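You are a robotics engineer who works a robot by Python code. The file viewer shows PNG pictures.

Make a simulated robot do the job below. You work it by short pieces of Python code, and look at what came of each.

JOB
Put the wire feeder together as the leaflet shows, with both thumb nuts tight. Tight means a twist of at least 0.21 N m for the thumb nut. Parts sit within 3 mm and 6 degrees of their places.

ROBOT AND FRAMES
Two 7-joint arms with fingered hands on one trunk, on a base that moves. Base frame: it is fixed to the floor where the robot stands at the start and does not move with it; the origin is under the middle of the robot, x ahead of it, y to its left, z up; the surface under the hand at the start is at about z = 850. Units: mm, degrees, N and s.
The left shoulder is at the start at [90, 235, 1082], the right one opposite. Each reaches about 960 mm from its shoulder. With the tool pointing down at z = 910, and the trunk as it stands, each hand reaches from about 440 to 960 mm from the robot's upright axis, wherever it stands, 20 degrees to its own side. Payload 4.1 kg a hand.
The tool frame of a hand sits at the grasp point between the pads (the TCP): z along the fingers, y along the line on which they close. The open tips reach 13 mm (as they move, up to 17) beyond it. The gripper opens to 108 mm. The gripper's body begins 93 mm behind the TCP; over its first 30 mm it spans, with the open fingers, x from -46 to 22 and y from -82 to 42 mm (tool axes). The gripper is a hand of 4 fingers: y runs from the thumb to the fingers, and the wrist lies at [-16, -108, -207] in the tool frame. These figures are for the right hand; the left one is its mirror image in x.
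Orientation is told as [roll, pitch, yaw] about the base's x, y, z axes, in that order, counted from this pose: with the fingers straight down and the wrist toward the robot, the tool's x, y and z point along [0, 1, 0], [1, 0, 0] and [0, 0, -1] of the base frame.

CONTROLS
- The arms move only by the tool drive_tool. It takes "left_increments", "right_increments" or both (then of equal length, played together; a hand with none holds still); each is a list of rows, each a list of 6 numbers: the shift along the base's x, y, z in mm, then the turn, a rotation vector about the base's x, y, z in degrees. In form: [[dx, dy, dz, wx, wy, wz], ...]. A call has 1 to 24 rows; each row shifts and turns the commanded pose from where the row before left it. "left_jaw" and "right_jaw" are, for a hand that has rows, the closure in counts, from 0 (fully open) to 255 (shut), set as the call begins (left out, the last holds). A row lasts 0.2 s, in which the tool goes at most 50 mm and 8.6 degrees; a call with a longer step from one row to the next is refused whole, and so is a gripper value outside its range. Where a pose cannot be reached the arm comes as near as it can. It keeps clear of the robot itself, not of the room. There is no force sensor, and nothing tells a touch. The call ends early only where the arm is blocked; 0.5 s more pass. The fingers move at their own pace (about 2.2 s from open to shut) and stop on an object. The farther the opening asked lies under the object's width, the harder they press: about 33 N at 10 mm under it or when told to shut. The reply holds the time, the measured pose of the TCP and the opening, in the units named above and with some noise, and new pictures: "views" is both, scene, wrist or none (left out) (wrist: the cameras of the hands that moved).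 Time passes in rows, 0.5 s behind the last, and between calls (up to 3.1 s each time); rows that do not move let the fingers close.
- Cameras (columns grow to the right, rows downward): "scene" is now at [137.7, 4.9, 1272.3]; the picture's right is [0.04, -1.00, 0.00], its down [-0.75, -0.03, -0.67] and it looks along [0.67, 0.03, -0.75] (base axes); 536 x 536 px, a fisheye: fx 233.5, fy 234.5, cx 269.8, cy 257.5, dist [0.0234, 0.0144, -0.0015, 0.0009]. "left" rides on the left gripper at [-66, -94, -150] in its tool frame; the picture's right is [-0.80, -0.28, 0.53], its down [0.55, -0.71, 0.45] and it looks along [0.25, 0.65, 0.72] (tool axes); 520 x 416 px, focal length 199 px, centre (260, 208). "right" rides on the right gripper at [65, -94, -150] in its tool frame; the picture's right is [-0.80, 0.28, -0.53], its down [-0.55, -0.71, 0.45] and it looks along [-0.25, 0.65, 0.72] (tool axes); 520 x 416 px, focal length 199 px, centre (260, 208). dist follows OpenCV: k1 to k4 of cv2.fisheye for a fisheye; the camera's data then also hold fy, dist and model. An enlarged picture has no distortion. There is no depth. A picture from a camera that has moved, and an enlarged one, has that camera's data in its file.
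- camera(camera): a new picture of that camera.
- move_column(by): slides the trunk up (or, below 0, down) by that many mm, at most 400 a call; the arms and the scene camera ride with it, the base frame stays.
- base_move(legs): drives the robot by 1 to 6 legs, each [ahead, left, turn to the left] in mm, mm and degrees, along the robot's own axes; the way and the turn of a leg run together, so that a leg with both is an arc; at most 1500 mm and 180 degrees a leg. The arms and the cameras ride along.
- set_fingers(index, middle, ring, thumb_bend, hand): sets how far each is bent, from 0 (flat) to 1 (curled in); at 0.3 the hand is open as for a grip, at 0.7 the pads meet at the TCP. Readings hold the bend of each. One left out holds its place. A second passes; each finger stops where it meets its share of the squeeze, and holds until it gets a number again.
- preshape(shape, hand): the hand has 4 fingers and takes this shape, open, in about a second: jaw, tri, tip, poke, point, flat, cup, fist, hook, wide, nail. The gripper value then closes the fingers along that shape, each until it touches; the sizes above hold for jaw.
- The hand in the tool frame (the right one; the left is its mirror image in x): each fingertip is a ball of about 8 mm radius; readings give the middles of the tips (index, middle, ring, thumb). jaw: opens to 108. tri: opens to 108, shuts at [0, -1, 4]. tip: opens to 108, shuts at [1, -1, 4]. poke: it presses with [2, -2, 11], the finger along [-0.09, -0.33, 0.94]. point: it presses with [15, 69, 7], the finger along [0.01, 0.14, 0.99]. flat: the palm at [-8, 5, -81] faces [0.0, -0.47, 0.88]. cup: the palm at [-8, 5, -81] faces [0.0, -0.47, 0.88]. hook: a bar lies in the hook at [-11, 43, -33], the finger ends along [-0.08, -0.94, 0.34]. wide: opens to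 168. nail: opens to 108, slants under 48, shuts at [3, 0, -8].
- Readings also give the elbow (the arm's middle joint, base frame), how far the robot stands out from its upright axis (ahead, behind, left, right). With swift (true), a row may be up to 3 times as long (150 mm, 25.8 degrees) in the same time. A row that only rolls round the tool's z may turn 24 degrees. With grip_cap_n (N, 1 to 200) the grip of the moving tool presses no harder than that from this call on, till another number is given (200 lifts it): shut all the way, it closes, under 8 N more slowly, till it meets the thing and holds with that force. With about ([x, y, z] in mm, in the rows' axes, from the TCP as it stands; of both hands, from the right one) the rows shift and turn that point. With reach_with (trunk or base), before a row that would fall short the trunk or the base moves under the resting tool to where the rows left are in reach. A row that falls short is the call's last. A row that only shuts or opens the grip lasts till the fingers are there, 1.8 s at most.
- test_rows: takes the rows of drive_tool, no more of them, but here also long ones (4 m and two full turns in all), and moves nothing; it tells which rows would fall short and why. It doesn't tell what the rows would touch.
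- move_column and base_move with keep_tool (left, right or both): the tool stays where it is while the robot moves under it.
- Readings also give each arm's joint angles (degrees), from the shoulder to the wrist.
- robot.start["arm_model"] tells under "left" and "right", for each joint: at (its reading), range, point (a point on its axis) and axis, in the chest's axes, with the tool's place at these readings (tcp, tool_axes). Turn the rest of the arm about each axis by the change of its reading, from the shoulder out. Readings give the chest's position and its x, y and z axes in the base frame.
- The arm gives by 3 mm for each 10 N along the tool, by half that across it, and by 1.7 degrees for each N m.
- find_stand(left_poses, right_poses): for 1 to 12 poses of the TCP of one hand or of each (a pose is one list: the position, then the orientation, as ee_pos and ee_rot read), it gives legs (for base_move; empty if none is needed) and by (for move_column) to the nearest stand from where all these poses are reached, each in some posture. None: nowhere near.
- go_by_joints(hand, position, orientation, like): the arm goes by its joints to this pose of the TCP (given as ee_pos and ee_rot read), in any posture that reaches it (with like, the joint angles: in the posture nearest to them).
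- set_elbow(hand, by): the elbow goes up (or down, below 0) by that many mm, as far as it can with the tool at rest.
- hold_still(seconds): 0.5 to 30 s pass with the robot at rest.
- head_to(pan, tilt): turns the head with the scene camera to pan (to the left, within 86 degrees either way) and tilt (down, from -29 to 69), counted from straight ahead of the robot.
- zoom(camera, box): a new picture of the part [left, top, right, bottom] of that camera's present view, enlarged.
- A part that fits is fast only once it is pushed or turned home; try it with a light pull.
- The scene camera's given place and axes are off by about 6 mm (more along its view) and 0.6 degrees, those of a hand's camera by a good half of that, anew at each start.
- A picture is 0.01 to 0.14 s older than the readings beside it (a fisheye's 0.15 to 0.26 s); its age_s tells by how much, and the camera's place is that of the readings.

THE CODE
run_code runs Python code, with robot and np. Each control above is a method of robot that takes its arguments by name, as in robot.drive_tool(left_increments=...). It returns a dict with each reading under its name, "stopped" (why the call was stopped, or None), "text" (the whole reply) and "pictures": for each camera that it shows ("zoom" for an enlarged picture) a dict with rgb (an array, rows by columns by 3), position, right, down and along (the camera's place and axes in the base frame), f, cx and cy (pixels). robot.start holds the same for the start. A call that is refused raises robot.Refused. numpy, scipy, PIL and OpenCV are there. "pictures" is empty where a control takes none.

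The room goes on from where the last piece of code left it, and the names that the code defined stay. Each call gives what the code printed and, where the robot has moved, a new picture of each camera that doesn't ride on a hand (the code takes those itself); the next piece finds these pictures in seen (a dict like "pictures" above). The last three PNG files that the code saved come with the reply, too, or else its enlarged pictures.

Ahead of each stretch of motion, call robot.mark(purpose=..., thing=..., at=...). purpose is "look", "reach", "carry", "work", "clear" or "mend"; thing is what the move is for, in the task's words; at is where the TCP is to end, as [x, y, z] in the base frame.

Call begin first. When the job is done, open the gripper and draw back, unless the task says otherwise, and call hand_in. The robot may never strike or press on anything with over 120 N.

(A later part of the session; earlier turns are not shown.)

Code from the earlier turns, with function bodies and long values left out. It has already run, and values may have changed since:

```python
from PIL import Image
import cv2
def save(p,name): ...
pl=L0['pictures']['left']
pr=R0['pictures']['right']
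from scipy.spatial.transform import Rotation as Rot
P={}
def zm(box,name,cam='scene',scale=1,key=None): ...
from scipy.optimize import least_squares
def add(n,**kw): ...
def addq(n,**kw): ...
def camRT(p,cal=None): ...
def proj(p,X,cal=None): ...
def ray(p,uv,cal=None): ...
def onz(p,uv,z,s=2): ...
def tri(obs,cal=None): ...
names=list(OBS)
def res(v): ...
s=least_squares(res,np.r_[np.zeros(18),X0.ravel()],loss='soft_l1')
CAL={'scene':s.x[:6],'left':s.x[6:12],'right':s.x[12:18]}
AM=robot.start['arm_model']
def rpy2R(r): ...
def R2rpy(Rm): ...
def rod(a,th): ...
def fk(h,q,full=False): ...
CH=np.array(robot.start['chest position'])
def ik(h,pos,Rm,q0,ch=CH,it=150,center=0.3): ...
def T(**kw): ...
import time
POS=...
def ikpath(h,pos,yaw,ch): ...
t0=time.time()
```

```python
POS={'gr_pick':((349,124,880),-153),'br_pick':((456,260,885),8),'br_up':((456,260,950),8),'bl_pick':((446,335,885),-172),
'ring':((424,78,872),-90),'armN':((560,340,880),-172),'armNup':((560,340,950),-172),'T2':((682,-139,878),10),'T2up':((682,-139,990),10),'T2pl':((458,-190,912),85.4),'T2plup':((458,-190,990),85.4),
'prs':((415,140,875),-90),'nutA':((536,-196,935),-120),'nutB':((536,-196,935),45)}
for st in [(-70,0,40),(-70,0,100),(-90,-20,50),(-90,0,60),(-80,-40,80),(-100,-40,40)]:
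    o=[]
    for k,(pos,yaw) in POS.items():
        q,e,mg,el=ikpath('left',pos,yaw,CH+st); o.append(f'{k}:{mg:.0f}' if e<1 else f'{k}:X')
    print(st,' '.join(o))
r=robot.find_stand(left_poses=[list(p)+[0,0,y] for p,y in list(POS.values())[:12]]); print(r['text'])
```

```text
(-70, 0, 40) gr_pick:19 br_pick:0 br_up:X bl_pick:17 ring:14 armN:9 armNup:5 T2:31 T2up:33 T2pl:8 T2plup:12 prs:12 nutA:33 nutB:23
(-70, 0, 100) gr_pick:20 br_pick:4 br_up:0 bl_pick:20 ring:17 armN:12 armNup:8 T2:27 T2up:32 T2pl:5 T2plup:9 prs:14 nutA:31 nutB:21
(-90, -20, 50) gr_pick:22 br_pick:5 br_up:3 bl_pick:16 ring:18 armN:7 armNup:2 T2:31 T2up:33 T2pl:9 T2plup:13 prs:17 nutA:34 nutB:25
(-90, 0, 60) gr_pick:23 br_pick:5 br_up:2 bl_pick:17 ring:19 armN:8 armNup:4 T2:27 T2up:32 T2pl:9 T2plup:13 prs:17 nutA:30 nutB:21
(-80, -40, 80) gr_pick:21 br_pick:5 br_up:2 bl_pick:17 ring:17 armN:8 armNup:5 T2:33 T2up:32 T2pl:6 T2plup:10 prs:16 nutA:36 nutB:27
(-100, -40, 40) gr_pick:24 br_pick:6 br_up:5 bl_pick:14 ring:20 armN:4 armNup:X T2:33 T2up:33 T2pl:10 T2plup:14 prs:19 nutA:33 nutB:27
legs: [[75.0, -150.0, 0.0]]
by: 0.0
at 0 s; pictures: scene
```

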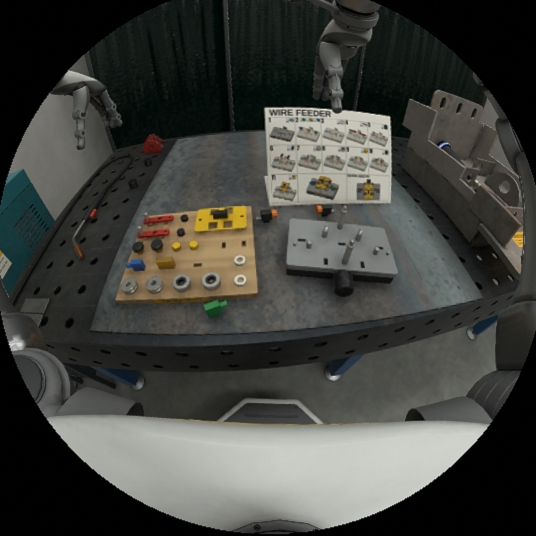

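```python
src='''
from scipy.ndimage import map_coordinates, gaussian_filter
def pose2(p): return Rot.from_euler('xyz',p[3:6],degrees=True).as_matrix(), np.array(p[:3],float)
def seg(a,b,ds=1.0,trim=0.8):
    a=np.array(a,float);b=np.array(b,float);L=np.linalg.norm(b-a)
    if L<2*trim+0.2: return np.zeros((0,3)),np.zeros((0,3))
    s=np.linspace(trim,L-trim,max(2,int(round(L/ds))))[:,None]; d=(b-a)/L
    return a+s*d,np.tile(d,(len(s),1))
def arc(cx,cy,z,r,a0=0,a1=2*np.pi,n=36):
    a=np.linspace(a0,a1,n,endpoint=False)+(a1-a0)/n/2
    return np.c_[cx+r*np.cos(a),cy+r*np.sin(a),np.full(n,z)],np.c_[-np.sin(a),np.cos(a),np.zeros(n)]
def segn(a,b,n,f=0.1):
    a=np.array(a,float);b=np.array(b,float); s=np.linspace(f,1-f,n)[:,None]; d=(b-a)/np.linalg.norm(b-a)
    return a+s*(b-a),np.tile(d,(n,1))
def samples(prims,c):
    o=[]
    for q in prims:
        k=q[0]
        if k=='circ': o.append(arc(q[1],q[2],q[3],q[4]))
        elif k=='line': o.append(segn(q[1],q[2],q[3] if len(q)>3 else 10))
        elif k=='poly':
            for i in range(len(q[1])): o.append(segn(q[1][i],q[1][(i+1)%len(q[1])],q[2] if len(q)>2 else 8))
        elif k=='cyl':
            _,x,y,r,z0,z1,fl=q[:7]; ch=q[7] if len(q)>7 else 0
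            a=np.arctan2(c[1]-y,c[0]-x); h=np.arccos(min(0.99,r/max(np.hypot(c[1]-y,c[0]-x),1e-3)))
            if 's' in fl:
                for sg in (1,-1):
                    px,py=x+r*np.cos(a+sg*h),y+r*np.sin(a+sg*h); o.append(segn((px,py,z0),(px,py,z1-ch),10))
            if 't' in fl: o.append(arc(x,y,z1-ch*.3,r-ch*.3,a+h,a+2*np.pi-h,18))
            if 'f' in fl: o.append(arc(x,y,z1-ch*.3,r-ch*.3,a-h,a+h,18))
            if 'b' in fl: o.append(arc(x,y,z0,r,a-h,a+h,18))
        elif k=='box':
            _,x0,x1,y0,y1,z0,z1=q[:7]; B=np.array([[x0,x1],[y0,y1],[z0,z1]],float)
            for ax in range(3):
                i,j=[m for m in range(3) if m!=ax]
                for si in (0,1):
                    for sj in (0,1):
                        a=np.zeros(3);a[i]=B[i,si];a[j]=B[j,sj];b=a.copy();a[ax]=B[ax,0];b[ax]=B[ax,1]; o.append(segn(a,b,10,0.14))
    return np.vstack([a for a,b in o]),np.vstack([b for a,b in o])
def inside(prims,Q,m=0.25):
    r=np.zeros(Q.shape[:-1],bool)
    for q in prims:
        if q[0]=='cyl': r|=((Q[...,0]-q[1])**2+(Q[...,1]-q[2])**2<(q[3]-m)**2)&(Q[...,2]>q[4]+m)&(Q[...,2]<q[5]-m)
        elif q[0] in('box','obox'): r|=(Q[...,0]>q[1]+m)&(Q[...,0]<q[2]-m)&(Q[...,1]>q[3]+m)&(Q[...,1]<q[4]-m)&(Q[...,2]>q[5]+m)&(Q[...,2]<q[6]-m)
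        elif q[0]=='caps':
            a=np.array(q[1]);b=np.array(q[2]);d=b-a; s=np.clip((Q-a)@d/(d@d),0,1); r|=np.linalg.norm(Q-a-s[...,None]*d,axis=-1)<q[3]
    return r
STEPS=np.r_[np.arange(1,12,1.),np.arange(12,170,2.5)]
def visible(W,t,objs):
    d=t-W; d/=np.linalg.norm(d,axis=1)[:,None]; Q=W[:,None]+STEPS[None,:,None]*d[:,None]; hid=np.zeros(len(W),bool)
    for prims,(Rm,o) in objs: hid|=inside(prims,(Q-o)@Rm).any(1)
    return ~hid
def pj(p,RT,W):
    q=(W-RT[1])@RT[0]; return np.c_[p['f']*q[:,0]/q[:,2]+p['cx'],p['f']*q[:,1]/q[:,2]+p['cy']]
def wsamp(objs,t):
    W=[];D=[]
    for prims,(Rm,o) in objs:
        a,b=samples(prims,(t-o)@Rm); W.append(a@Rm.T+o); D.append(b@Rm.T)
    return np.vstack(W),np.vstack(D)
def smooth(p):
    if 'sm' not in p: p['sm']=gaussian_filter(np.sqrt(p['rgb'].astype(np.float32))*16,(0.8,0.8,0))
    return p['sm']
def edges(p,uv,tn,rng):
    im=smooth(p); n=np.c_[-tn[:,1],tn[:,0]]; s=np.arange(-rng-1,rng+1.01,0.5)
    prof=0
    for o in (-2,-1,0,1,2):
        q=uv[:,None]+s[None,:,None]*n[:,None]+o*tn[:,None]-0.5
        prof=prof+np.stack([map_coordinates(im[...,c],[q[...,1],q[...,0]],order=1,mode='nearest') for c in range(3)],-1)/5
    g=np.linalg.norm(prof[:,2:]-prof[:,:-2],axis=-1); s=s[1:-1]
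    gw=g*np.exp(-0.5*(s/(rng*0.8))**2); i=np.clip(gw.argmax(1),1,len(s)-2); k=np.arange(len(uv))
    a,b,c=g[k,i-1],g[k,i],g[k,i+1]; ok=(b>=a)&(b>=c)&(b>2.0)
    d=s[i]+0.25*(a-c)/np.minimum(a-2*b+c,-1e-6)*ok
    return uv+d[:,None]*n,n,ok*np.clip(b/8,0,1)
def efit(model,x0,views,sig,occ=[],rngs=(2.5,1.5,1.0,0.7),cam=None,verbose=True):
    """model(x)->list of (prims,(R,t)); cam(x,i,p)->(R,t)"""
    x0=np.array(x0,float); x=x0.copy(); sig=np.array(sig,float)*np.ones(len(x)); cam=cam or (lambda x,i,p:p.get('RT') or camRT(p))
    for rg in rngs:
        M=[];objs=model(x)
        for i,p in enumerate(views):
            RT=cam(x,i,p); W,D=wsamp(objs,RT[1]); uv=pj(p,RT,W); tn=pj(p,RT,W+0.1*D)-uv; tn/=np.linalg.norm(tn,axis=1)[:,None]+1e-9
            H,Wd=p['rgb'].shape[:2]; v=(uv[:,0]>4)&(uv[:,0]<Wd-4)&(uv[:,1]>4)&(uv[:,1]<H-4)&(((W-RT[1])@RT[0])[:,2]>10)
            if v.sum()==0: M.append(None); continue
            v[v]=visible(W[v],RT[1],objs+occ+p.get('occ',[]))
            if v.sum()==0: M.append(None); continue
            sc=p['f']/np.median(((W[v]-RT[1])@RT[0])[:,2])
            e,n,w=edges(p,uv[v],tn[v],max(2.0,rg*sc)); M.append((v,e,n,w,sc))
        def rs(x,parts=False):
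            objs=model(x); r=[]
            for i,(p,m) in enumerate(zip(views,M)):
                if m is None: r.append(np.zeros(0)); continue
                RT=cam(x,i,p); W,_=wsamp(objs,RT[1]); v,e,n,w,sc=m
                d=((pj(p,RT,W[v])-e)*n).sum(1)/sc
                if parts: r.append(d[w>0.3]); continue
                c=0.25*rg+0.05; r.append(w*np.sign(d)*np.sqrt(np.log1p((d/c)**2))*c/0.4)
            return r if parts else np.concatenate(r+[(x-x0)/sig])
        s=least_squares(rs,x,x_scale=np.minimum(sig,1),diff_step=None,max_nfev=15); x=s.x
    if verbose: print('   fit:',[f'{len(d)}pts med {np.median(np.abs(d)):.2f}' if len(d) else '-' for d in rs(x,True)])
    efit.sd=np.sqrt(np.diag(np.linalg.inv(s.jac.T@s.jac)))
    return x
def overlay(p,objs,name=None,RT=None,occ=[],s=2,gain=1.0,col=(0,255,255)):
    RT=RT or p.get('RT') or camRT(p); im=np.clip(cv2.resize(p['rgb'],None,fx=s,fy=s,interpolation=cv2.INTER_CUBIC).astype(float)*gain,0,255).astype(np.uint8)
    if objs:
        W,D=wsamp(objs,RT[1]); v=visible(W,RT[1],objs+occ+p.get('occ',[]))&(((W-RT[1])@RT[0])[:,2]>10)
        for u in pj(p,RT,W[v]):
            if np.abs(u).max()<3000: cv2.circle(im,(int((u[0]*s-.5)*8),int((u[1]*s-.5)*8)),9,col,-1,cv2.LINE_AA,3)
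    if name: Image.fromarray(im).save(name)
    return im
def side(ims,name):
    H=max(i.shape[0] for i in ims); Image.fromarray(np.hstack([np.pad(i,((0,H-i.shape[0]),(0,4),(0,0))) for i in ims])).save(name)
def rect(cx,cy,lx,ly,z=0): return ('poly',[(cx-lx/2,cy-ly/2,z),(cx+lx/2,cy-ly/2,z),(cx+lx/2,cy+ly/2,z),(cx-lx/2,cy+ly/2,z)])
def hexp(cx,cy,af,z,a0): return ('poly',[(cx+af/3**.5*np.cos(np.radians(a0+60*i)),cy+af/3**.5*np.sin(np.radians(a0+60*i)),z) for i in range(6)],5)
'''
open('lib1.py','w').write(src); exec(src)
BD=dict(gu=97,sl=19.2,sw=9.1,hu=42.3,hv=20,pu=80.5,pv=-20.5,qu=113,tv=-59.3,tu=42.3,pf=58.4,pn=-58.4,hx0=-77.5,hx1=78.5,hy=128.7,rp=7,rv=6,rq=3,rt=4,zp=58,zt=68.3,zv=17.2,zq=9,zh=35.4,rh=4)
def base_prims(d):
    o=[rect(0,s*d['gu'],d['sw'],d['sl']) for s in (1,0,-1)]
    for s in (1,-1):
        o+=[rect(d['tv'],s*d['tu'],d['sl'],d['sw']),('cyl',d['pv'],s*d['pu'],d['rv'],0,d['zv'],'stb',1),('cyl',d['pv'],s*d['qu'],d['rq'],0,d['zq'],'stb',1),('cyl',d['hv'],s*d['hu'],d['rh'],26,d['zh'],'st',1)]
        o+=[('line',(d['hx0']+5,s*d['hy'],0),(d['hx1']-5,s*d['hy'],0),40)]
    o+=[('line',(d['hx1'],-d['hy']+5,0),(d['hx1'],d['hy']-5,0),50),('line',(d['hx0'],-d['hy']+5,0),(d['hx0'],d['hy']-5,0),50)]
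    for v in (d['pf'],d['pn']): o+=[('cyl',v,0,d['rp'],0,d['zp'],'sb',0),('cyl',v,0,d['rt'],d['zp'],d['zt'],'st',1)]
    return o
zm([108,270,200,344],None,cam='right',key='r_b1'); zm([100,325,200,405],None,cam='right',key='r_b2'); zm([175,300,265,372],None,cam='right',key='r_b3'); zm([165,345,255,416],None,cam='right',key='r_b4')
vk=['s_b1','s_b2','r_b1','r_b2','r_b3','r_b4']
ks=list(BD)
def mdl(x): return [(base_prims(dict(zip(ks,x[4:]))),pose2([x[0],x[1],x[2],0,0,x[3]]))]
t0=time.time()
x=efit(mdl,[520,-152.7,892.5,-4.6]+[BD[k] for k in ks],[P[k] for k in vk],[2,2,2,1]+[1.5]*len(ks),rngs=(2,1.2,0.8))
print(time.time()-t0,x[:4]); print({k:round(v,2) for k,v in zip(ks,x[4:])})
overlay(P['s_b1'],mdl(x),'z1.png'); overlay(P['r_b'],mdl(x),'z2.png');
```

```text
r_b1 None 5.62 times 1117.6 855.9 -348.5 (416, 520, 3)
r_b2 None 5.20 times 1033.8 832.0 -608.4 (416, 520, 3)
r_b3 None 5.78 times 1148.7 491.1 -531.6 (416, 520, 3)
r_b4 None 5.78 times 1148.7 548.9 -785.8 (416, 520, 3)
   fit: ['340pts med 0.12', '335pts med 0.10', '139pts med 0.07', '168pts med 0.11', '182pts med 0.09', '234pts med 0.10']
24.580379247665405 [ 519.88 -152.64  892.49   -4.59]
{'gu': np.float64(96.69), 'sl': np.float64(18.66), 'sw': np.float64(8.68), 'hu': np.float64(42.31), 'hv': np.float64(19.77), 'pu': np.float64(80.56), 'pv': np.float64(-20.08), 'qu': np.float64(112.75), 'tv': np.float64(-59.38), 'tu': np.float64(42.24), 'pf': np.float64(58.33), 'pn': np.float64(-58.69), 'hx0': np.float64(-78.47), 'hx1': np.float64(78.64), 'hy': np.float64(128.57), 'rp': np.float64(6.85), 'rv': np.float64(5.88), 'rq': np.float64(2.9), 'rt': np.float64(3.96), 'zp': np.float64(58.0), 'zt': np.float64(68.2), 'zv': np.float64(15.79), 'zq': np.float64(8.18), 'zh': np.float64(34.98), 'rh': np.float64(3.87)}
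at 0 s; pictures: z1.png, z2.png
```

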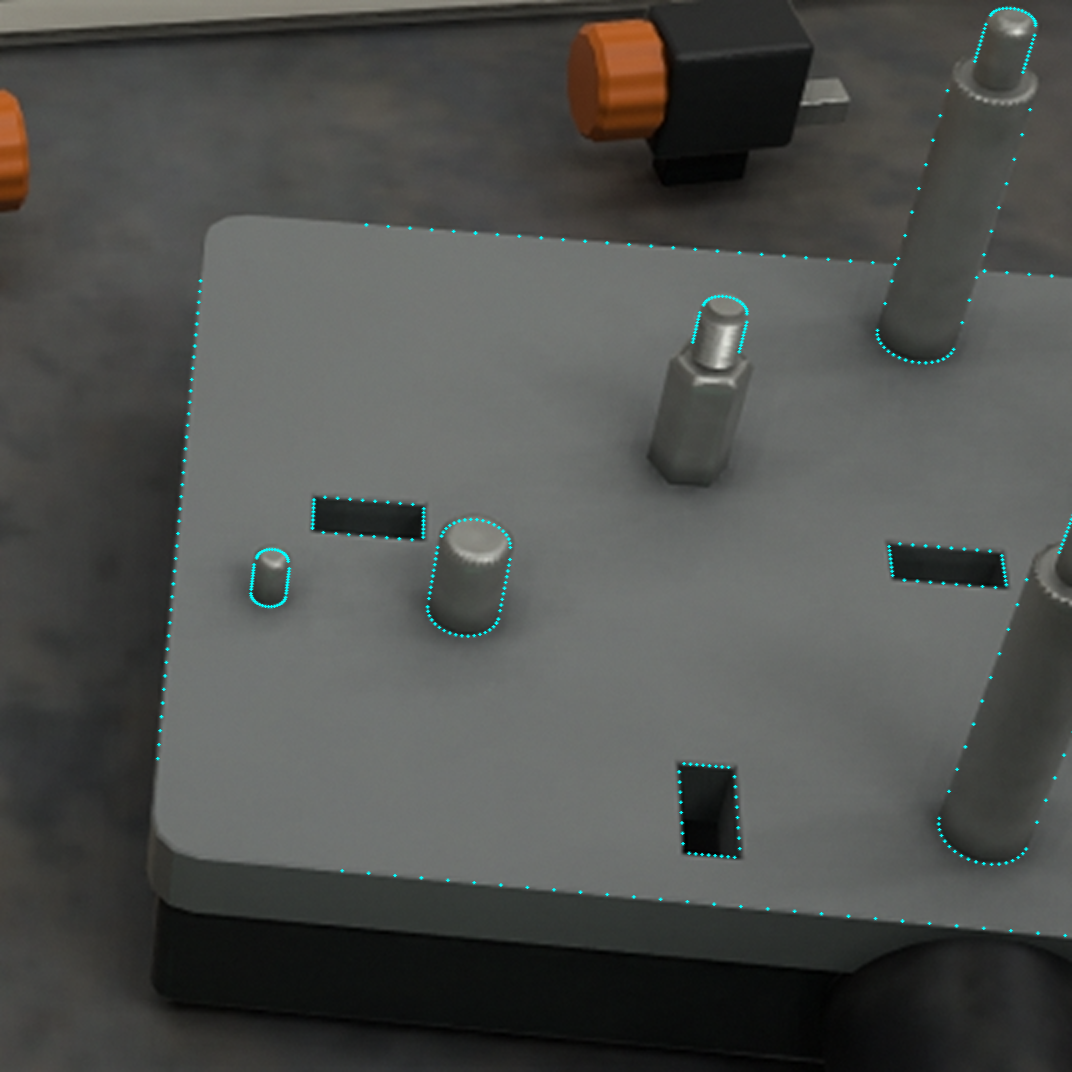

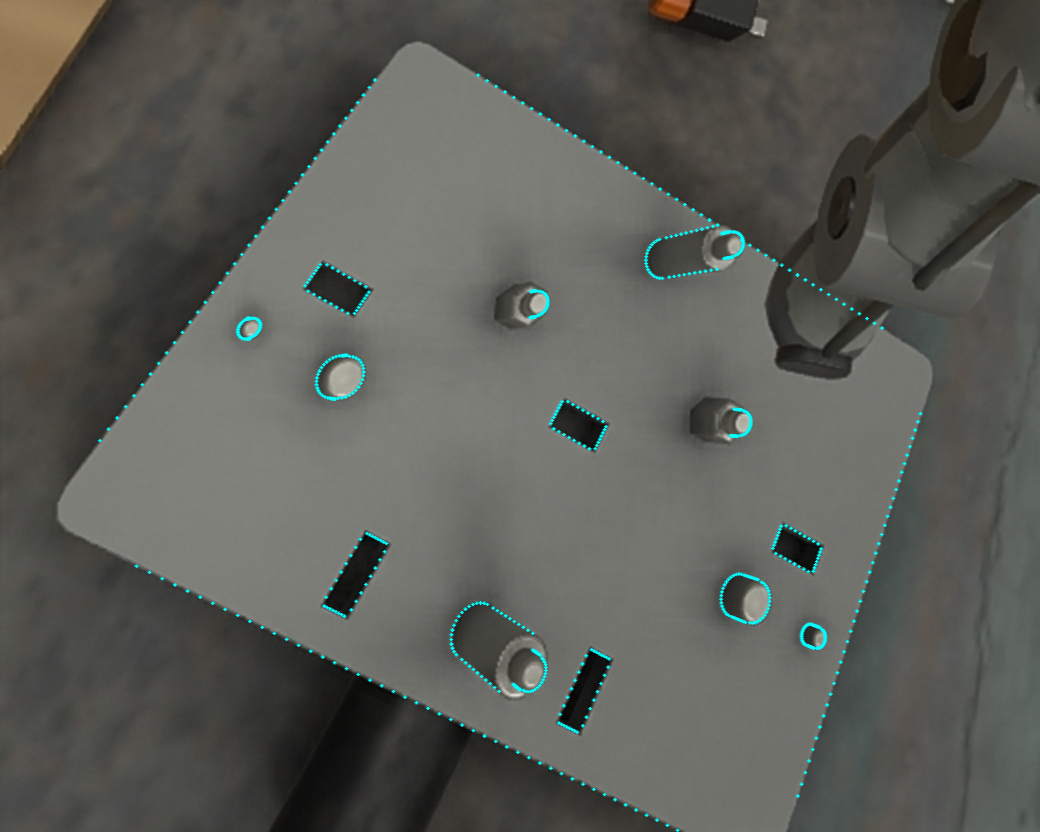

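```python
BD.update(gu=96,sl=18.7,sw=8.7,hu=42,hv=20,pu=80,pv=-20,qu=112,tv=-59,tu=42,pf=58,pn=-58,hx0=-78,hx1=78,hy=127.8,rp=6.9,rv=5.9,rq=2.9,rt=3.95,zp=58,zt=68,zv=16.5,zq=8.5,zh=35,rh=3.9)
def base_prims(d=BD):
    o=[rect(0,s*d['gu'],d['sw'],d['sl']) for s in (1,0,-1)]
    for s in (1,-1):
        o+=[rect(d['tv'],s*d['tu'],d['sl'],d['sw']),('cyl',d['pv'],s*d['pu'],d['rv'],1,d['zv'],'st',1),('cyl',d['pv'],s*d['qu'],d['rq'],1,d['zq'],'st',1),('cyl',d['hv'],s*d['hu'],d['rh'],26,d['zh'],'st',1),('cyl',d['hv'],s*d['hu'],7,0,25,'')]
        o+=[('line',(d['hx0']+5,s*d['hy'],0),(d['hx1']-5,s*d['hy'],0),40)]
    o+=[('line',(d['hx1'],-d['hy']+5,0),(d['hx1'],d['hy']-5,0),50),('line',(d['hx0'],-d['hy']+5,0),(d['hx0'],d['hy']-5,0),50)]
    for v in (d['pf'],d['pn']): o+=[('cyl',v,0,d['rp'],1,d['zp'],'s',0),('cyl',v,0,d['rt'],d['zp'],d['zt'],'st',1)]
    return o
def res2(v):
    X=dict(zip(names,v[18:].reshape(-1,3)))
    cen=lambda n,idx=(0,2): np.mean([X[n+str(i)] for i in idx],0)
    return np.r_[res(v),(np.linalg.norm(cen('sG')-cen('sB'))-192)/0.1,(np.linalg.norm(X['gh0']-X['gh1'])-116)/0.15]
s=least_squares(res2,s.x,loss='soft_l1'); print(s.cost,s.x[:18].reshape(3,6))
CAL.update({'scene':s.x[:6],'left':s.x[6:12],'right':s.x[12:18]})
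X=dict(zip(names,s.x[18:].reshape(-1,3)))
for n in ['sC0','sC2','bA0','gh0','gh1','armF0','armF1','armF2','armN0','armN1','armN2','capK0','capK1','capY0','capY1','nut0','nut1','drv0','drv1','ring0','ring1','blue0','blue2','brass0','brass2']: print(n,X[n])
print(T(s_t=(216,489),r_p3=(378,190),l_p3=(568,83)))
BP=base_prims()
xb=efit(lambda x:[(BP,pose2([x[0],x[1],x[2],0,0,x[3]]))],[*((X['sC0']+X['sC2'])/2),-4.6],[P[k] for k in vk],[2,2,2,1],rngs=(1.5,0.8)); print(xb)
```

```text
40.15131870413714 [[-1.96  2.08 -2.22 -0.01  0.34  0.27]
 [ 2.49 -1.5   1.63 -0.11  0.06 -0.12]
 [-0.45 -1.01 -3.12  0.1  -0.08 -0.02]]
sC0 [ 524.5  -142.05  895.76]
sC2 [ 513.95 -160.26  895.75]
bA0 [540.53 139.5  867.67]
gh0 [615.5  213.31 880.13]
gh1 [631.    98.33 880.13]
armF0 [613.72 376.86 908.91]
armF1 [618.54 338.97 884.71]
armF2 [622.85 307.28 884.64]
armN0 [554.07 368.5  908.95]
armN1 [558.97 330.85 884.41]
armN2 [563.05 299.09 884.47]
capK0 [628.12 265.25 881.42]
capK1 [568.83 257.31 881.22]
capY0 [515.   251.86 880.66]
capY1 [521.18 207.42 880.85]
nut0 [501.26 355.72 891.99]
nut1 [508.53 301.26 891.8 ]
drv0 [388.15 335.93 883.77]
drv1 [397.22 270.42 884.07]
ring0 [478.94  85.45 876.13]
ring1 [423.49  77.97 876.52]
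blue0 [449.41 349.03 896.17]
blue2 [441.12 317.93 895.03]
brass0 [458.93 279.34 896.56]
brass2 [452.1  238.61 895.2 ]
(array([717.12,  26.63, 851.59]), [[0.0, -0.4], [-0.2, 0.8], [-0.7, -0.1]])
   fit: ['264pts med 0.09', '300pts med 0.11', '102pts med 0.16', '115pts med 0.14', '158pts med 0.19', '178pts med 0.13']
[ 519.02 -151.07  895.57   -4.57]
at 0 s; pictures: none, as the robot has not moved
```

```python
ZB=867.6; ZT=851.7
def aim(cam,Xw,size,key=None,ref=None):
    """enlarged picture round the 3D point Xw, about size mm wide"""
    p=ref or robot.camera(camera=cam)['pictures'][cam]; p['cam']=cam
    Rm,t=camRT(p); q=(np.array(Xw,float)-t)@Rm; d=np.linalg.norm(q)
    if cam=='scene':
        th=np.arctan2(np.hypot(q[0],q[1]),q[2]); k=p['dist']; thd=th*(1+k[0]*th**2+k[1]*th**4+k[2]*th**6+k[3]*th**8); r=max(np.hypot(q[0],q[1]),1e-6)
        u=p['f']*thd*q[0]/r+p['cx']; v=p['fy']*thd*q[1]/r+p['cy']; h=size/2/d*p['f']; hv=h
    else:
        u=p['f']*q[0]/q[2]+p['cx']; v=p['f']*q[1]/q[2]+p['cy']; h=size/2/q[2]*p['f']*(d/q[2])**.5; hv=h*0.8
    H,W=p['rgb'].shape[:2]; h=min(h,W/2); hv=min(hv,H/2); u=np.clip(u,h,W-h); v=np.clip(v,hv,H-hv)
    z=robot.zoom(camera=cam,box=[float(u-h),float(v-hv),float(u+h),float(v+hv)])['pictures']['zoom']; z['cam']=cam
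    if key: P[key]=z
    return z
sc0=robot.camera(camera='scene')['pictures']['scene']
def vw(Xw,size,cams=('scene','left','right')):
    o=[]
    for c in cams:
        ref={'scene':sc0,'left':pl,'right':pr}[c]
        if c!='scene':
            u=proj(ref,Xw)
            if not(5<u[0]<515 and 5<u[1]<411): continue
        o.append(aim(c,Xw,size,ref=ref))
    return o
def at(x,y,z,yaw=0): return pose2([x,y,z,0,0,yaw])
PT={}; ims=[]
def rnd(name,c,r,h,extra,ex0,z=ZB,ch=0.8,z0=0):
    V=vw([c[0],c[1],z+h/2],r*2+40)
    m=lambda x:[([('cyl',0,0,x[2],z0,x[3],'stf',ch)]+extra(x),at(x[0],x[1],z))]
    x=efit(m,[c[0],c[1],r,h]+ex0,V,2,rngs=(2,1.2,0.7)); print(name,x); PT[name]=x
    ims.append(np.vstack([cv2.resize(overlay(p,m(x),s=1),(330,330 if p['cam']=='scene' else 264)) for p in V]))
rnd('ring0',X['ring0'],13,8.5,lambda x:[('circ',0,0,x[3],x[4])],[8])
rnd('ring1',X['ring1'],13,8.5,lambda x:[('circ',0,0,x[3],x[4])],[8])
rnd('capK0',X['capK0'],10.5,13.8,lambda x:[],[])
rnd('capK1',X['capK1'],10.5,13.8,lambda x:[],[])
side(ims,'z1.png'); ims=[]
rnd('capY0',X['capY0'],10.5,13,lambda x:[],[])
rnd('capY1',X['capY1'],10.5,13,lambda x:[],[])
rnd('nut0',X['nut0'],16,24.2,lambda x:[('cyl',0,0,x[4],0,12,'b')],[10],z0=12)
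rnd('nut1',X['nut1'],16,24.2,lambda x:[('cyl',0,0,x[4],0,12,'b')],[10],z0=12)
side(ims,'z2.png'); ims=[]
rnd('drv0',X['drv0'],20,16.2,lambda x:[hexp(0,0,x[4],x[3],x[5])],[14.5,37.7])
rnd('drv1',X['drv1'],20,16.2,lambda x:[hexp(0,0,x[4],x[3],x[5])],[14.5,37.7])
rnd('prs0',onz(P['s_p3'],(105,501),883.8),20,16.2,lambda x:[('circ',0,0,x[3],x[4])],[12])
rnd('prs1',onz(P['s_p3'],(478,472),883.8),20,16.2,lambda x:[('circ',0,0,x[3],x[4])],[12])
side(ims,'z3.png')
```

```text
fit: ['44pts med 0.14', '78pts med 0.08']
ring0 [479.01  85.55  13.18   7.8    7.13]
   fit: ['44pts med 0.17', '73pts med 0.08']
ring1 [423.55  77.97  13.13   7.65   7.13]
   fit: ['40pts med 0.10', '28pts med 0.10', '39pts med 0.08']
capK0 [628.44 265.66  11.05  14.05]
   fit: ['36pts med 0.11', '35pts med 0.12']
capK1 [568.7  257.56  11.08  14.05]
   fit: ['32pts med 0.07', '34pts med 0.10']
capY0 [515.02 252.18  11.07  13.6 ]
   fit: ['31pts med 0.09', '40pts med 0.08']
capY1 [521.14 207.54  11.08  13.54]
   fit: ['34pts med 0.05', '25pts med 0.22']
nut0 [500.85 356.64  15.66  25.75   9.4 ]
   fit: ['37pts med 0.07', '37pts med 0.14']
nut1 [507.97 301.61  15.55  25.92   9.3 ]
   fit: ['45pts med 0.14', '58pts med 0.11']
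drv0 [388.12 335.95  19.29  16.01  13.2   37.73]
   fit: ['45pts med 0.11', '70pts med 0.08']
drv1 [397.09 270.43  19.3   15.93  13.42  37.71]
   fit: ['70pts med 0.06']
prs0 [406.22 205.12  19.51  16.24  12.03]
   fit: ['69pts med 0.06']
prs1 [415.08 139.67  19.46  16.31  12.07]
at 0 s; pictures: z1.png, z2.png, z3.png
```

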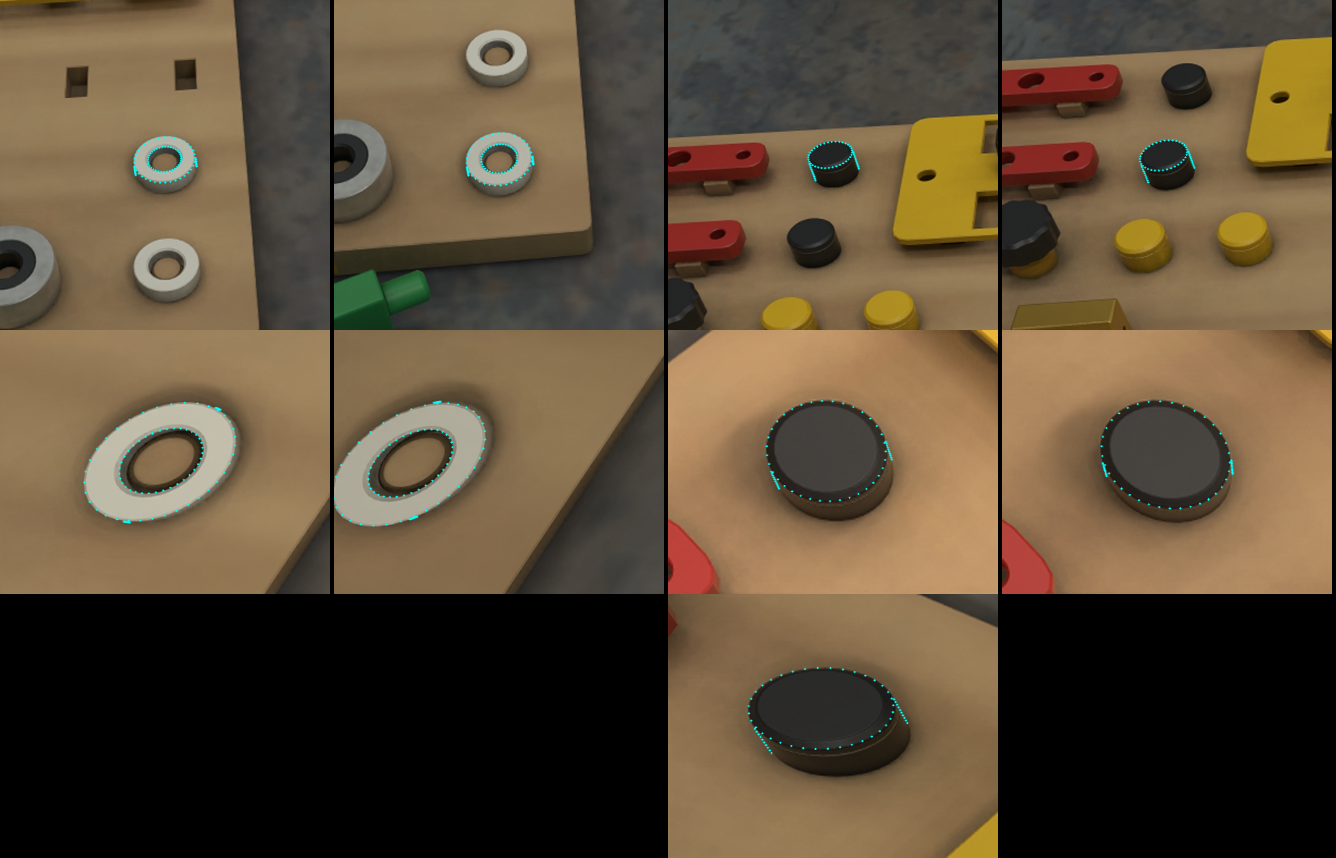

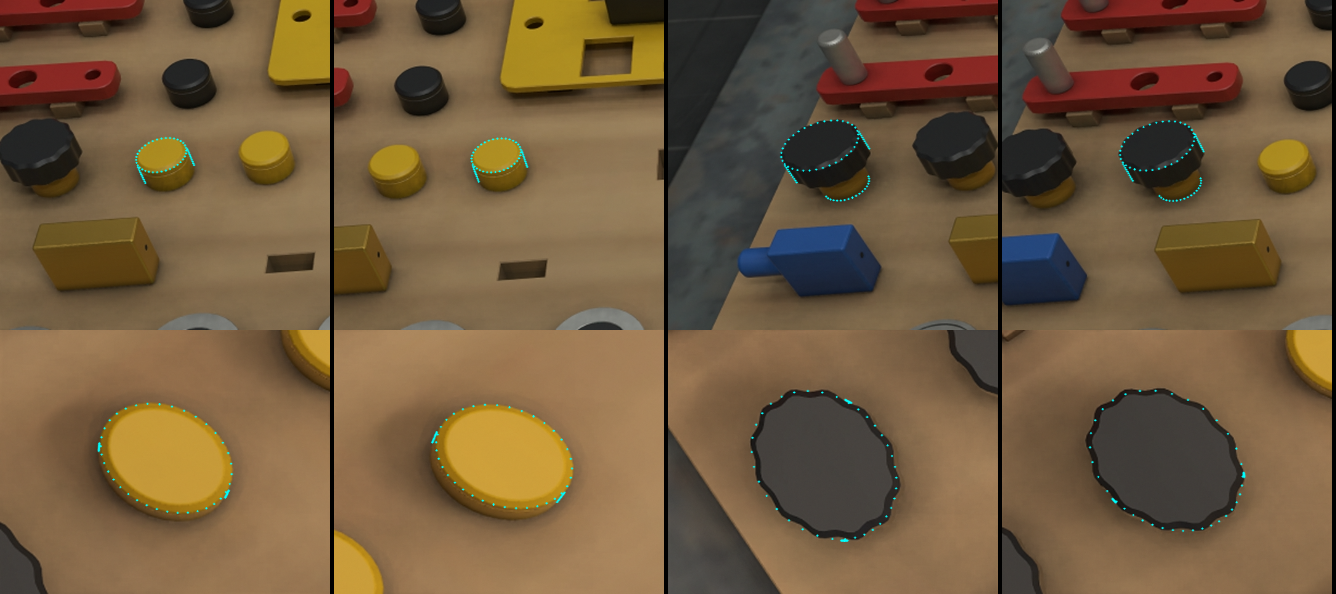

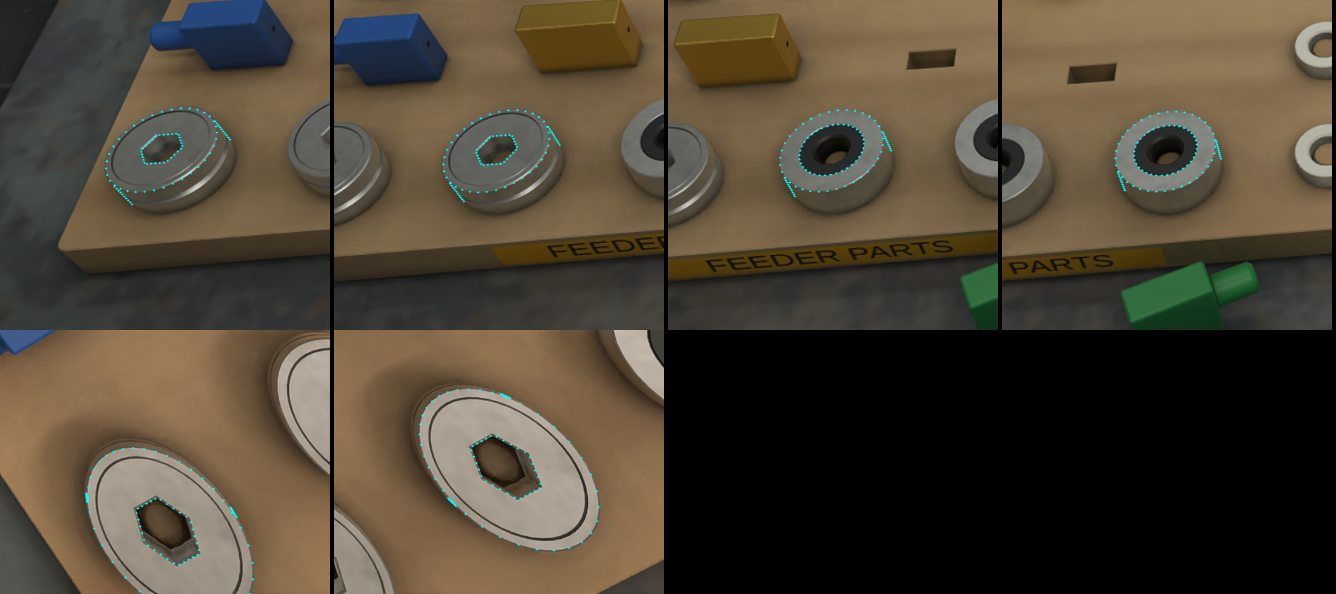

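```python
ims=[]
def gen(name,c,size,m,x0,sig=2,rngs=(2,1.2,0.7),cams=('scene','left','right'),w=440):
    V=vw(c,size,cams); x=efit(m,x0,V,sig,rngs=rngs); print(name,x); PT[name]=x
    ims.append(np.vstack([cv2.resize(overlay(p,m(x),s=1,gain=1.3),(w,w if p['cam']=='scene' else w*4//5)) for p in V[:2]]))
gb=lambda w,l,h:[('box',-w/2,w/2,-l/2,l/2,0,h)]
gen('blue',[445,334,882],70,lambda x:[(gb(x[3],x[4],x[5]),at(x[0],x[1],ZB,x[2]))],[445.2,333.5,7.7,14,30,28])
gen('brass',[455,259,882],70,lambda x:[(gb(x[3],x[4],x[5]),at(x[0],x[1],ZB,x[2]))],[455.5,259,7.7,14,40,28])
gen('green',[349,124,872],70,lambda x:[(gb(14,30,28)+[('box',-4,4,-9,9,-x[4],0)],at(x[0],x[1],x[3],x[2]))],[349.5,124,26.8,860.5,9],cams=('scene',),rngs=(3,2,1.2,.7))
side(ims,'z1.png'); ims=[]
tm=lambda x:[([('box',-x[4]/2,x[4]/2,-x[5]/2,x[5]/2,0,x[6]),('box',-4,4,-9,9,-9,0)],at(x[0],x[1],x[3],x[2]))]
gen('T1',[644,34,875],80,tm,[643.5,33.8,13,860.5,20,30,28],rngs=(3,2,1.2,.7))
gen('T2',[681,-138,875],80,tm,[680.5,-137.8,13,860.5,20,30,28],rngs=(3,2,1.2,.7))
Rb,tb=at(*xb)
for nm,sg in (('hexL',1),('hexR',-1)):
    c=Rb@[20,42*sg,0]+tb
    def hm(x):
        a=hexp(0,0,x[1],0,x[0])[1]
        return [([hexp(0,0,x[1],0,x[0]),hexp(0,0,x[1],x[2],x[0]),('cyl',0,0,x[1]/2,0,x[2],''),('cyl',0,0,4,x[2],35,'')]+[('line',p_,(p_[0],p_[1],x[2])) for p_ in a],at(*c))]
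    gen(nm,c+[0,0,15],50,hm,[25.4,13,24.5],sig=[10,1,2],cams=('scene','right'),rngs=(1.2,.8,.6))
side(ims,'z2.png'); ims=[]
def armp(x): return [('circ',0,0,8,x[0]),('circ',0,-32,8,x[1]),('cyl',0,38,x[2],8,x[3],'st',1),('obox',-x[4],x[4],-x[5],x[6],0,8)]+[('line',(s*x[4],-x[5]+5,z),(s*x[4],x[6]-5,z),20) for s in (1,-1) for z in (0,8)]+[('line',(-4,y,8),(4,y,8),5) for y in (-x[5],x[6])]
for nm in ('armF','armN'):
    c=X[nm+'1']; gen(nm,c,120,lambda x:[(armp(x[4:]),at(x[0],x[1],x[2],x[3]))],[c[0],c[1],c[2]-8,7.7,6.3,3.3,5,32.5,10,42,48])
def guardp(x): return [('circ',0,58,0,x[0]),('circ',0,-58,0,x[0]),('box',-x[1]/2,x[1]/2,-x[2]/2,x[2]/2,0,x[3])]+[rect(a*x[4],b*20,x[5],24) for a in (1,-1) for b in (1,-1)]+[('line',(s*x[6],-60,0),(s*x[6],60,0),30) for s in (1,-1)]+[('line',(-40,s*x[7],0),(40,s*x[7],0),20) for s in (1,-1)]
c=(X['gh0']+X['gh1'])/2; gen('guard',c,170,lambda x:[(guardp(x[4:]),at(*x[:4]))],[*c,7.7,4.5,12,40,20,29,28,48,69],rngs=(3,2,1.2,.7))
side(ims,'z3.png')
```

```text
fit: ['37pts med 0.07', '53pts med 0.10']
blue [445.3  333.53   7.8   13.85  28.54  28.1 ]
   fit: ['54pts med 0.10', '54pts med 0.10']
brass [455.41 259.33   8.38  12.43  39.33  28.51]
   fit: ['85pts med 0.10']
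green [351.51 125.28  25.76 859.82  10.87]
   fit: ['40pts med 0.09', '64pts med 0.06', '65pts med 0.07']
T1 [643.71  33.12  12.53 862.85  18.86  29.87  25.03]
   fit: ['36pts med 0.13', '32pts med 0.07']
T2 [ 681.15 -138.06   11.32  860.09   18.8    30.02   27.25]
   fit: ['32pts med 0.09', '29pts med 0.09']
hexL [24.04 11.72 24.24]
   fit: ['40pts med 0.12', '36pts med 0.11']
hexR [26.49 11.87 23.67]
   fit: ['79pts med 0.07', '102pts med 0.07']
armF [618.52 338.83 876.48   7.47   6.38   3.57   4.67  33.63   9.8   41.84  48.16]
   fit: ['74pts med 0.11', '111pts med 0.05']
armN [558.91 330.66 876.45   7.58   6.4    3.6    5.31  33.3    9.66  41.83  47.45]
   fit: ['241pts med 0.10', '323pts med 0.08', '283pts med 0.06']
guard [623.   155.81 880.17   7.71   4.54  12.69  38.79  21.89  29.11  28.16  48.11  69.82]
at 0 s; pictures: z1.png, z2.png, z3.png
```

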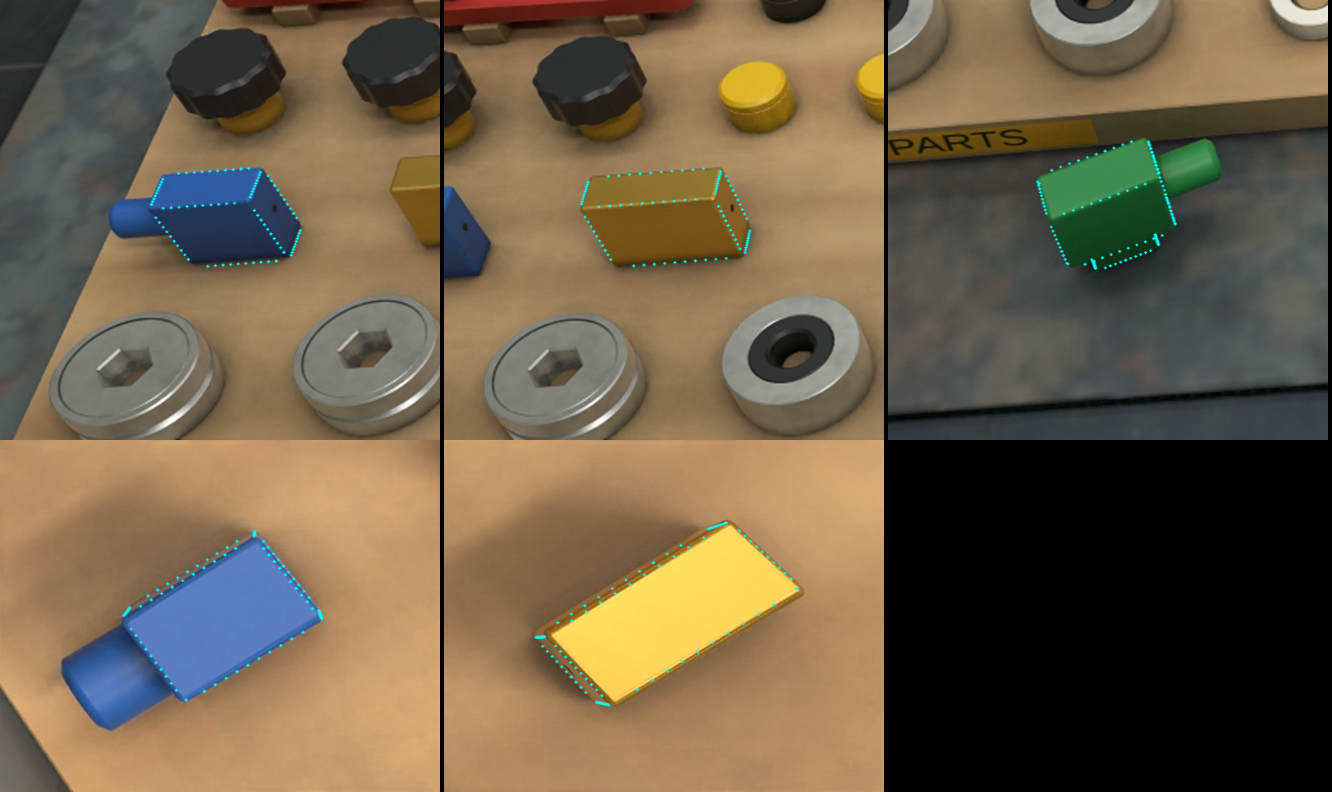

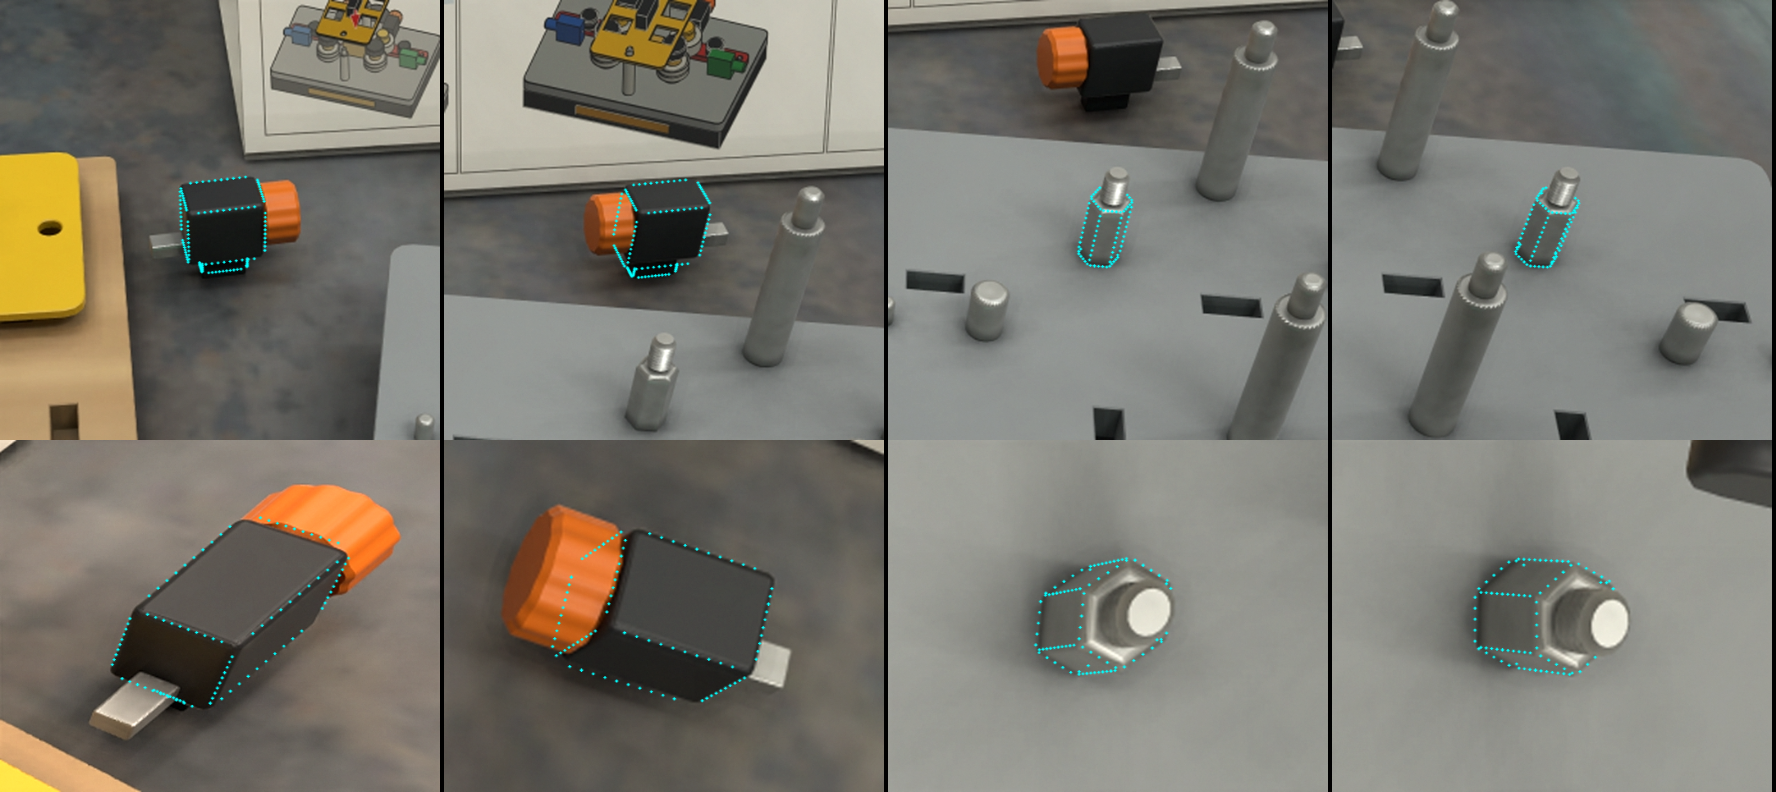

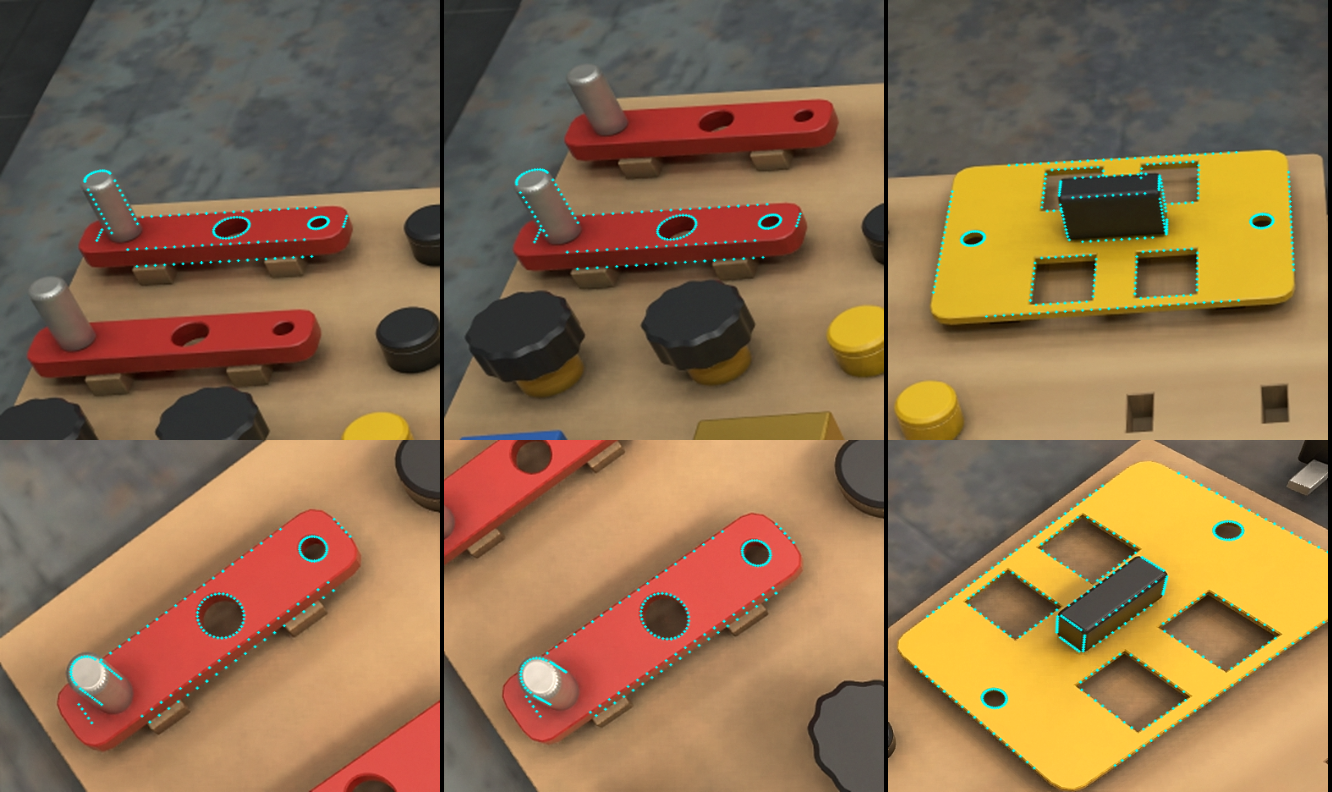

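```python
sc0['cam']='scene'
def fray(p,uv):
    x=(uv[0]-p['cx'])/p['f']; y=(uv[1]-p['cy'])/p['fy']; r=np.hypot(x,y); th=r; k=p['dist']
    for _ in range(20): th=r/(1+k[0]*th**2+k[1]*th**4+k[2]*th**6+k[3]*th**8)
    Rm,t=camRT(p); return t,Rm@np.array([np.sin(th)*x/r,np.sin(th)*y/r,np.cos(th)])
def fz(p,uv,z): t,d=fray(p,uv); return t+d*(z-t[2])/d[2]
for uv in [(405,168),(440,200),(500,250),(520,262)]: print(uv,fz(sc0,uv,850))
Image.fromarray(sc0['rgb'][60:300,370:536]).resize((664,960),Image.LANCZOS).save('z1.png')
a=zm([350,170,520,416],'z2.png',cam='right',scale=2)
CAMT={'left':(np.array([-66,-94,-150.]),np.array([[-.8,-.28,.53],[.55,-.71,.45],[.25,.65,.72]]).T),'right':(np.array([65,-94,-150.]),np.array([[-.8,.28,-.53],[-.55,-.71,.45],[-.25,.65,.72]]).T)}
def camfrom(h,pos,rpy):
    Rm=rpy2R(rpy); Rc=Rm@CAMT[h][1]
    return dict(cam=h,position=np.array(pos)+Rm@CAMT[h][0],right=Rc[:,0],down=Rc[:,1],along=Rc[:,2],f=198.8,cx=260,cy=208)
tg=np.array([Rb@v+tb for v in [(0,0,0),(0,112,0),(0,-112,0),(-78,0,0),(78,0,0),(0,-96,60),(0,96,60)]])
for pos,rpy in [((540,-480,1100),(30,0,20)),((540,-480,1100),(40,0,30)),((540,-480,1120),(45,0,10)),((540,-470,1100),(20,0,50)),((560,-470,1100),(35,0,45))]:
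    c=camfrom('right',pos,rpy); q=AM['right']['at']
    for f in (.25,.5,.75,1): q,e,mg,el=ik('right',np.array((497,-80,1281))*(1-f)+f*np.array(pos),rpy2R(np.array(rpy)*f),q,CH+[-85,0,80],it=40)
    print(pos,rpy,c['position'],proj(c,tg).round().astype(int).tolist(),q,round(e,1),round(mg),el)
```

```text
(405, 168) [1105.37 -605.69  850.  ]
(440, 200) [ 849.92 -662.99  850.  ]
(500, 250) [ 579.15 -817.05  850.  ]
(520, 262) [ 523.74 -904.33  850.  ]
None z2.png 1.69 times 336.2 80.3 64.3 (416, 520, 3)
(540, -480, 1100) (30, 0, 20) [ 458.07 -529.73 1262.4 ] [[131, 221], [109, 196], [159, 251], [93, 243], [163, 203], [143, 229], [98, 181]] [  47.08   66.12   -1.11   55.69  -84.59   97.17 -172.  ] 123.1 0 [ 207.28 -557.   1099.01]
(540, -480, 1100) (40, 0, 30) [ 481.91 -567.38 1256.69] [[174, 223], [160, 202], [193, 251], [144, 240], [201, 208], [180, 230], [152, 188]] [  56.99   62.06   -6.45   35.41  -81.25  107.78 -172.  ] 186.7 0 [ 250.38 -528.73 1120.22]
(540, -480, 1120) (45, 0, 10) [ 457.87 -555.51 1272.03] [[153, 270], [129, 253], [184, 291], [124, 300], [177, 245], [164, 274], [116, 242]] [  42.94   63.09    8.75   56.02  -83.04   96.48 -172.  ] 48.6 0 [ 202.18 -554.58 1073.23]
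(540, -470, 1100) (20, 0, 50) [ 472.09 -535.72 1263.19] [[185, 176], [181, 148], [190, 211], [150, 178], [216, 174], [188, 187], [179, 132]] [  65.52   62.38  -18.48   34.76  -84.78  109.38 -172.  ] 314.9 0 [ 269.55 -514.54 1155.81]
(560, -470, 1100) (35, 0, 45) [ 516.72 -559.66 1260.16] [[189, 204], [182, 180], [198, 236], [158, 214], [218, 195], [190, 214], [177, 166]] [  83.92   53.81  -27.59    2.    -90.54  113.26 -172.  ] 342.2 0 [ 323.93 -442.62 1226.41]
at 0 s; pictures: z1.png, z2.png
```

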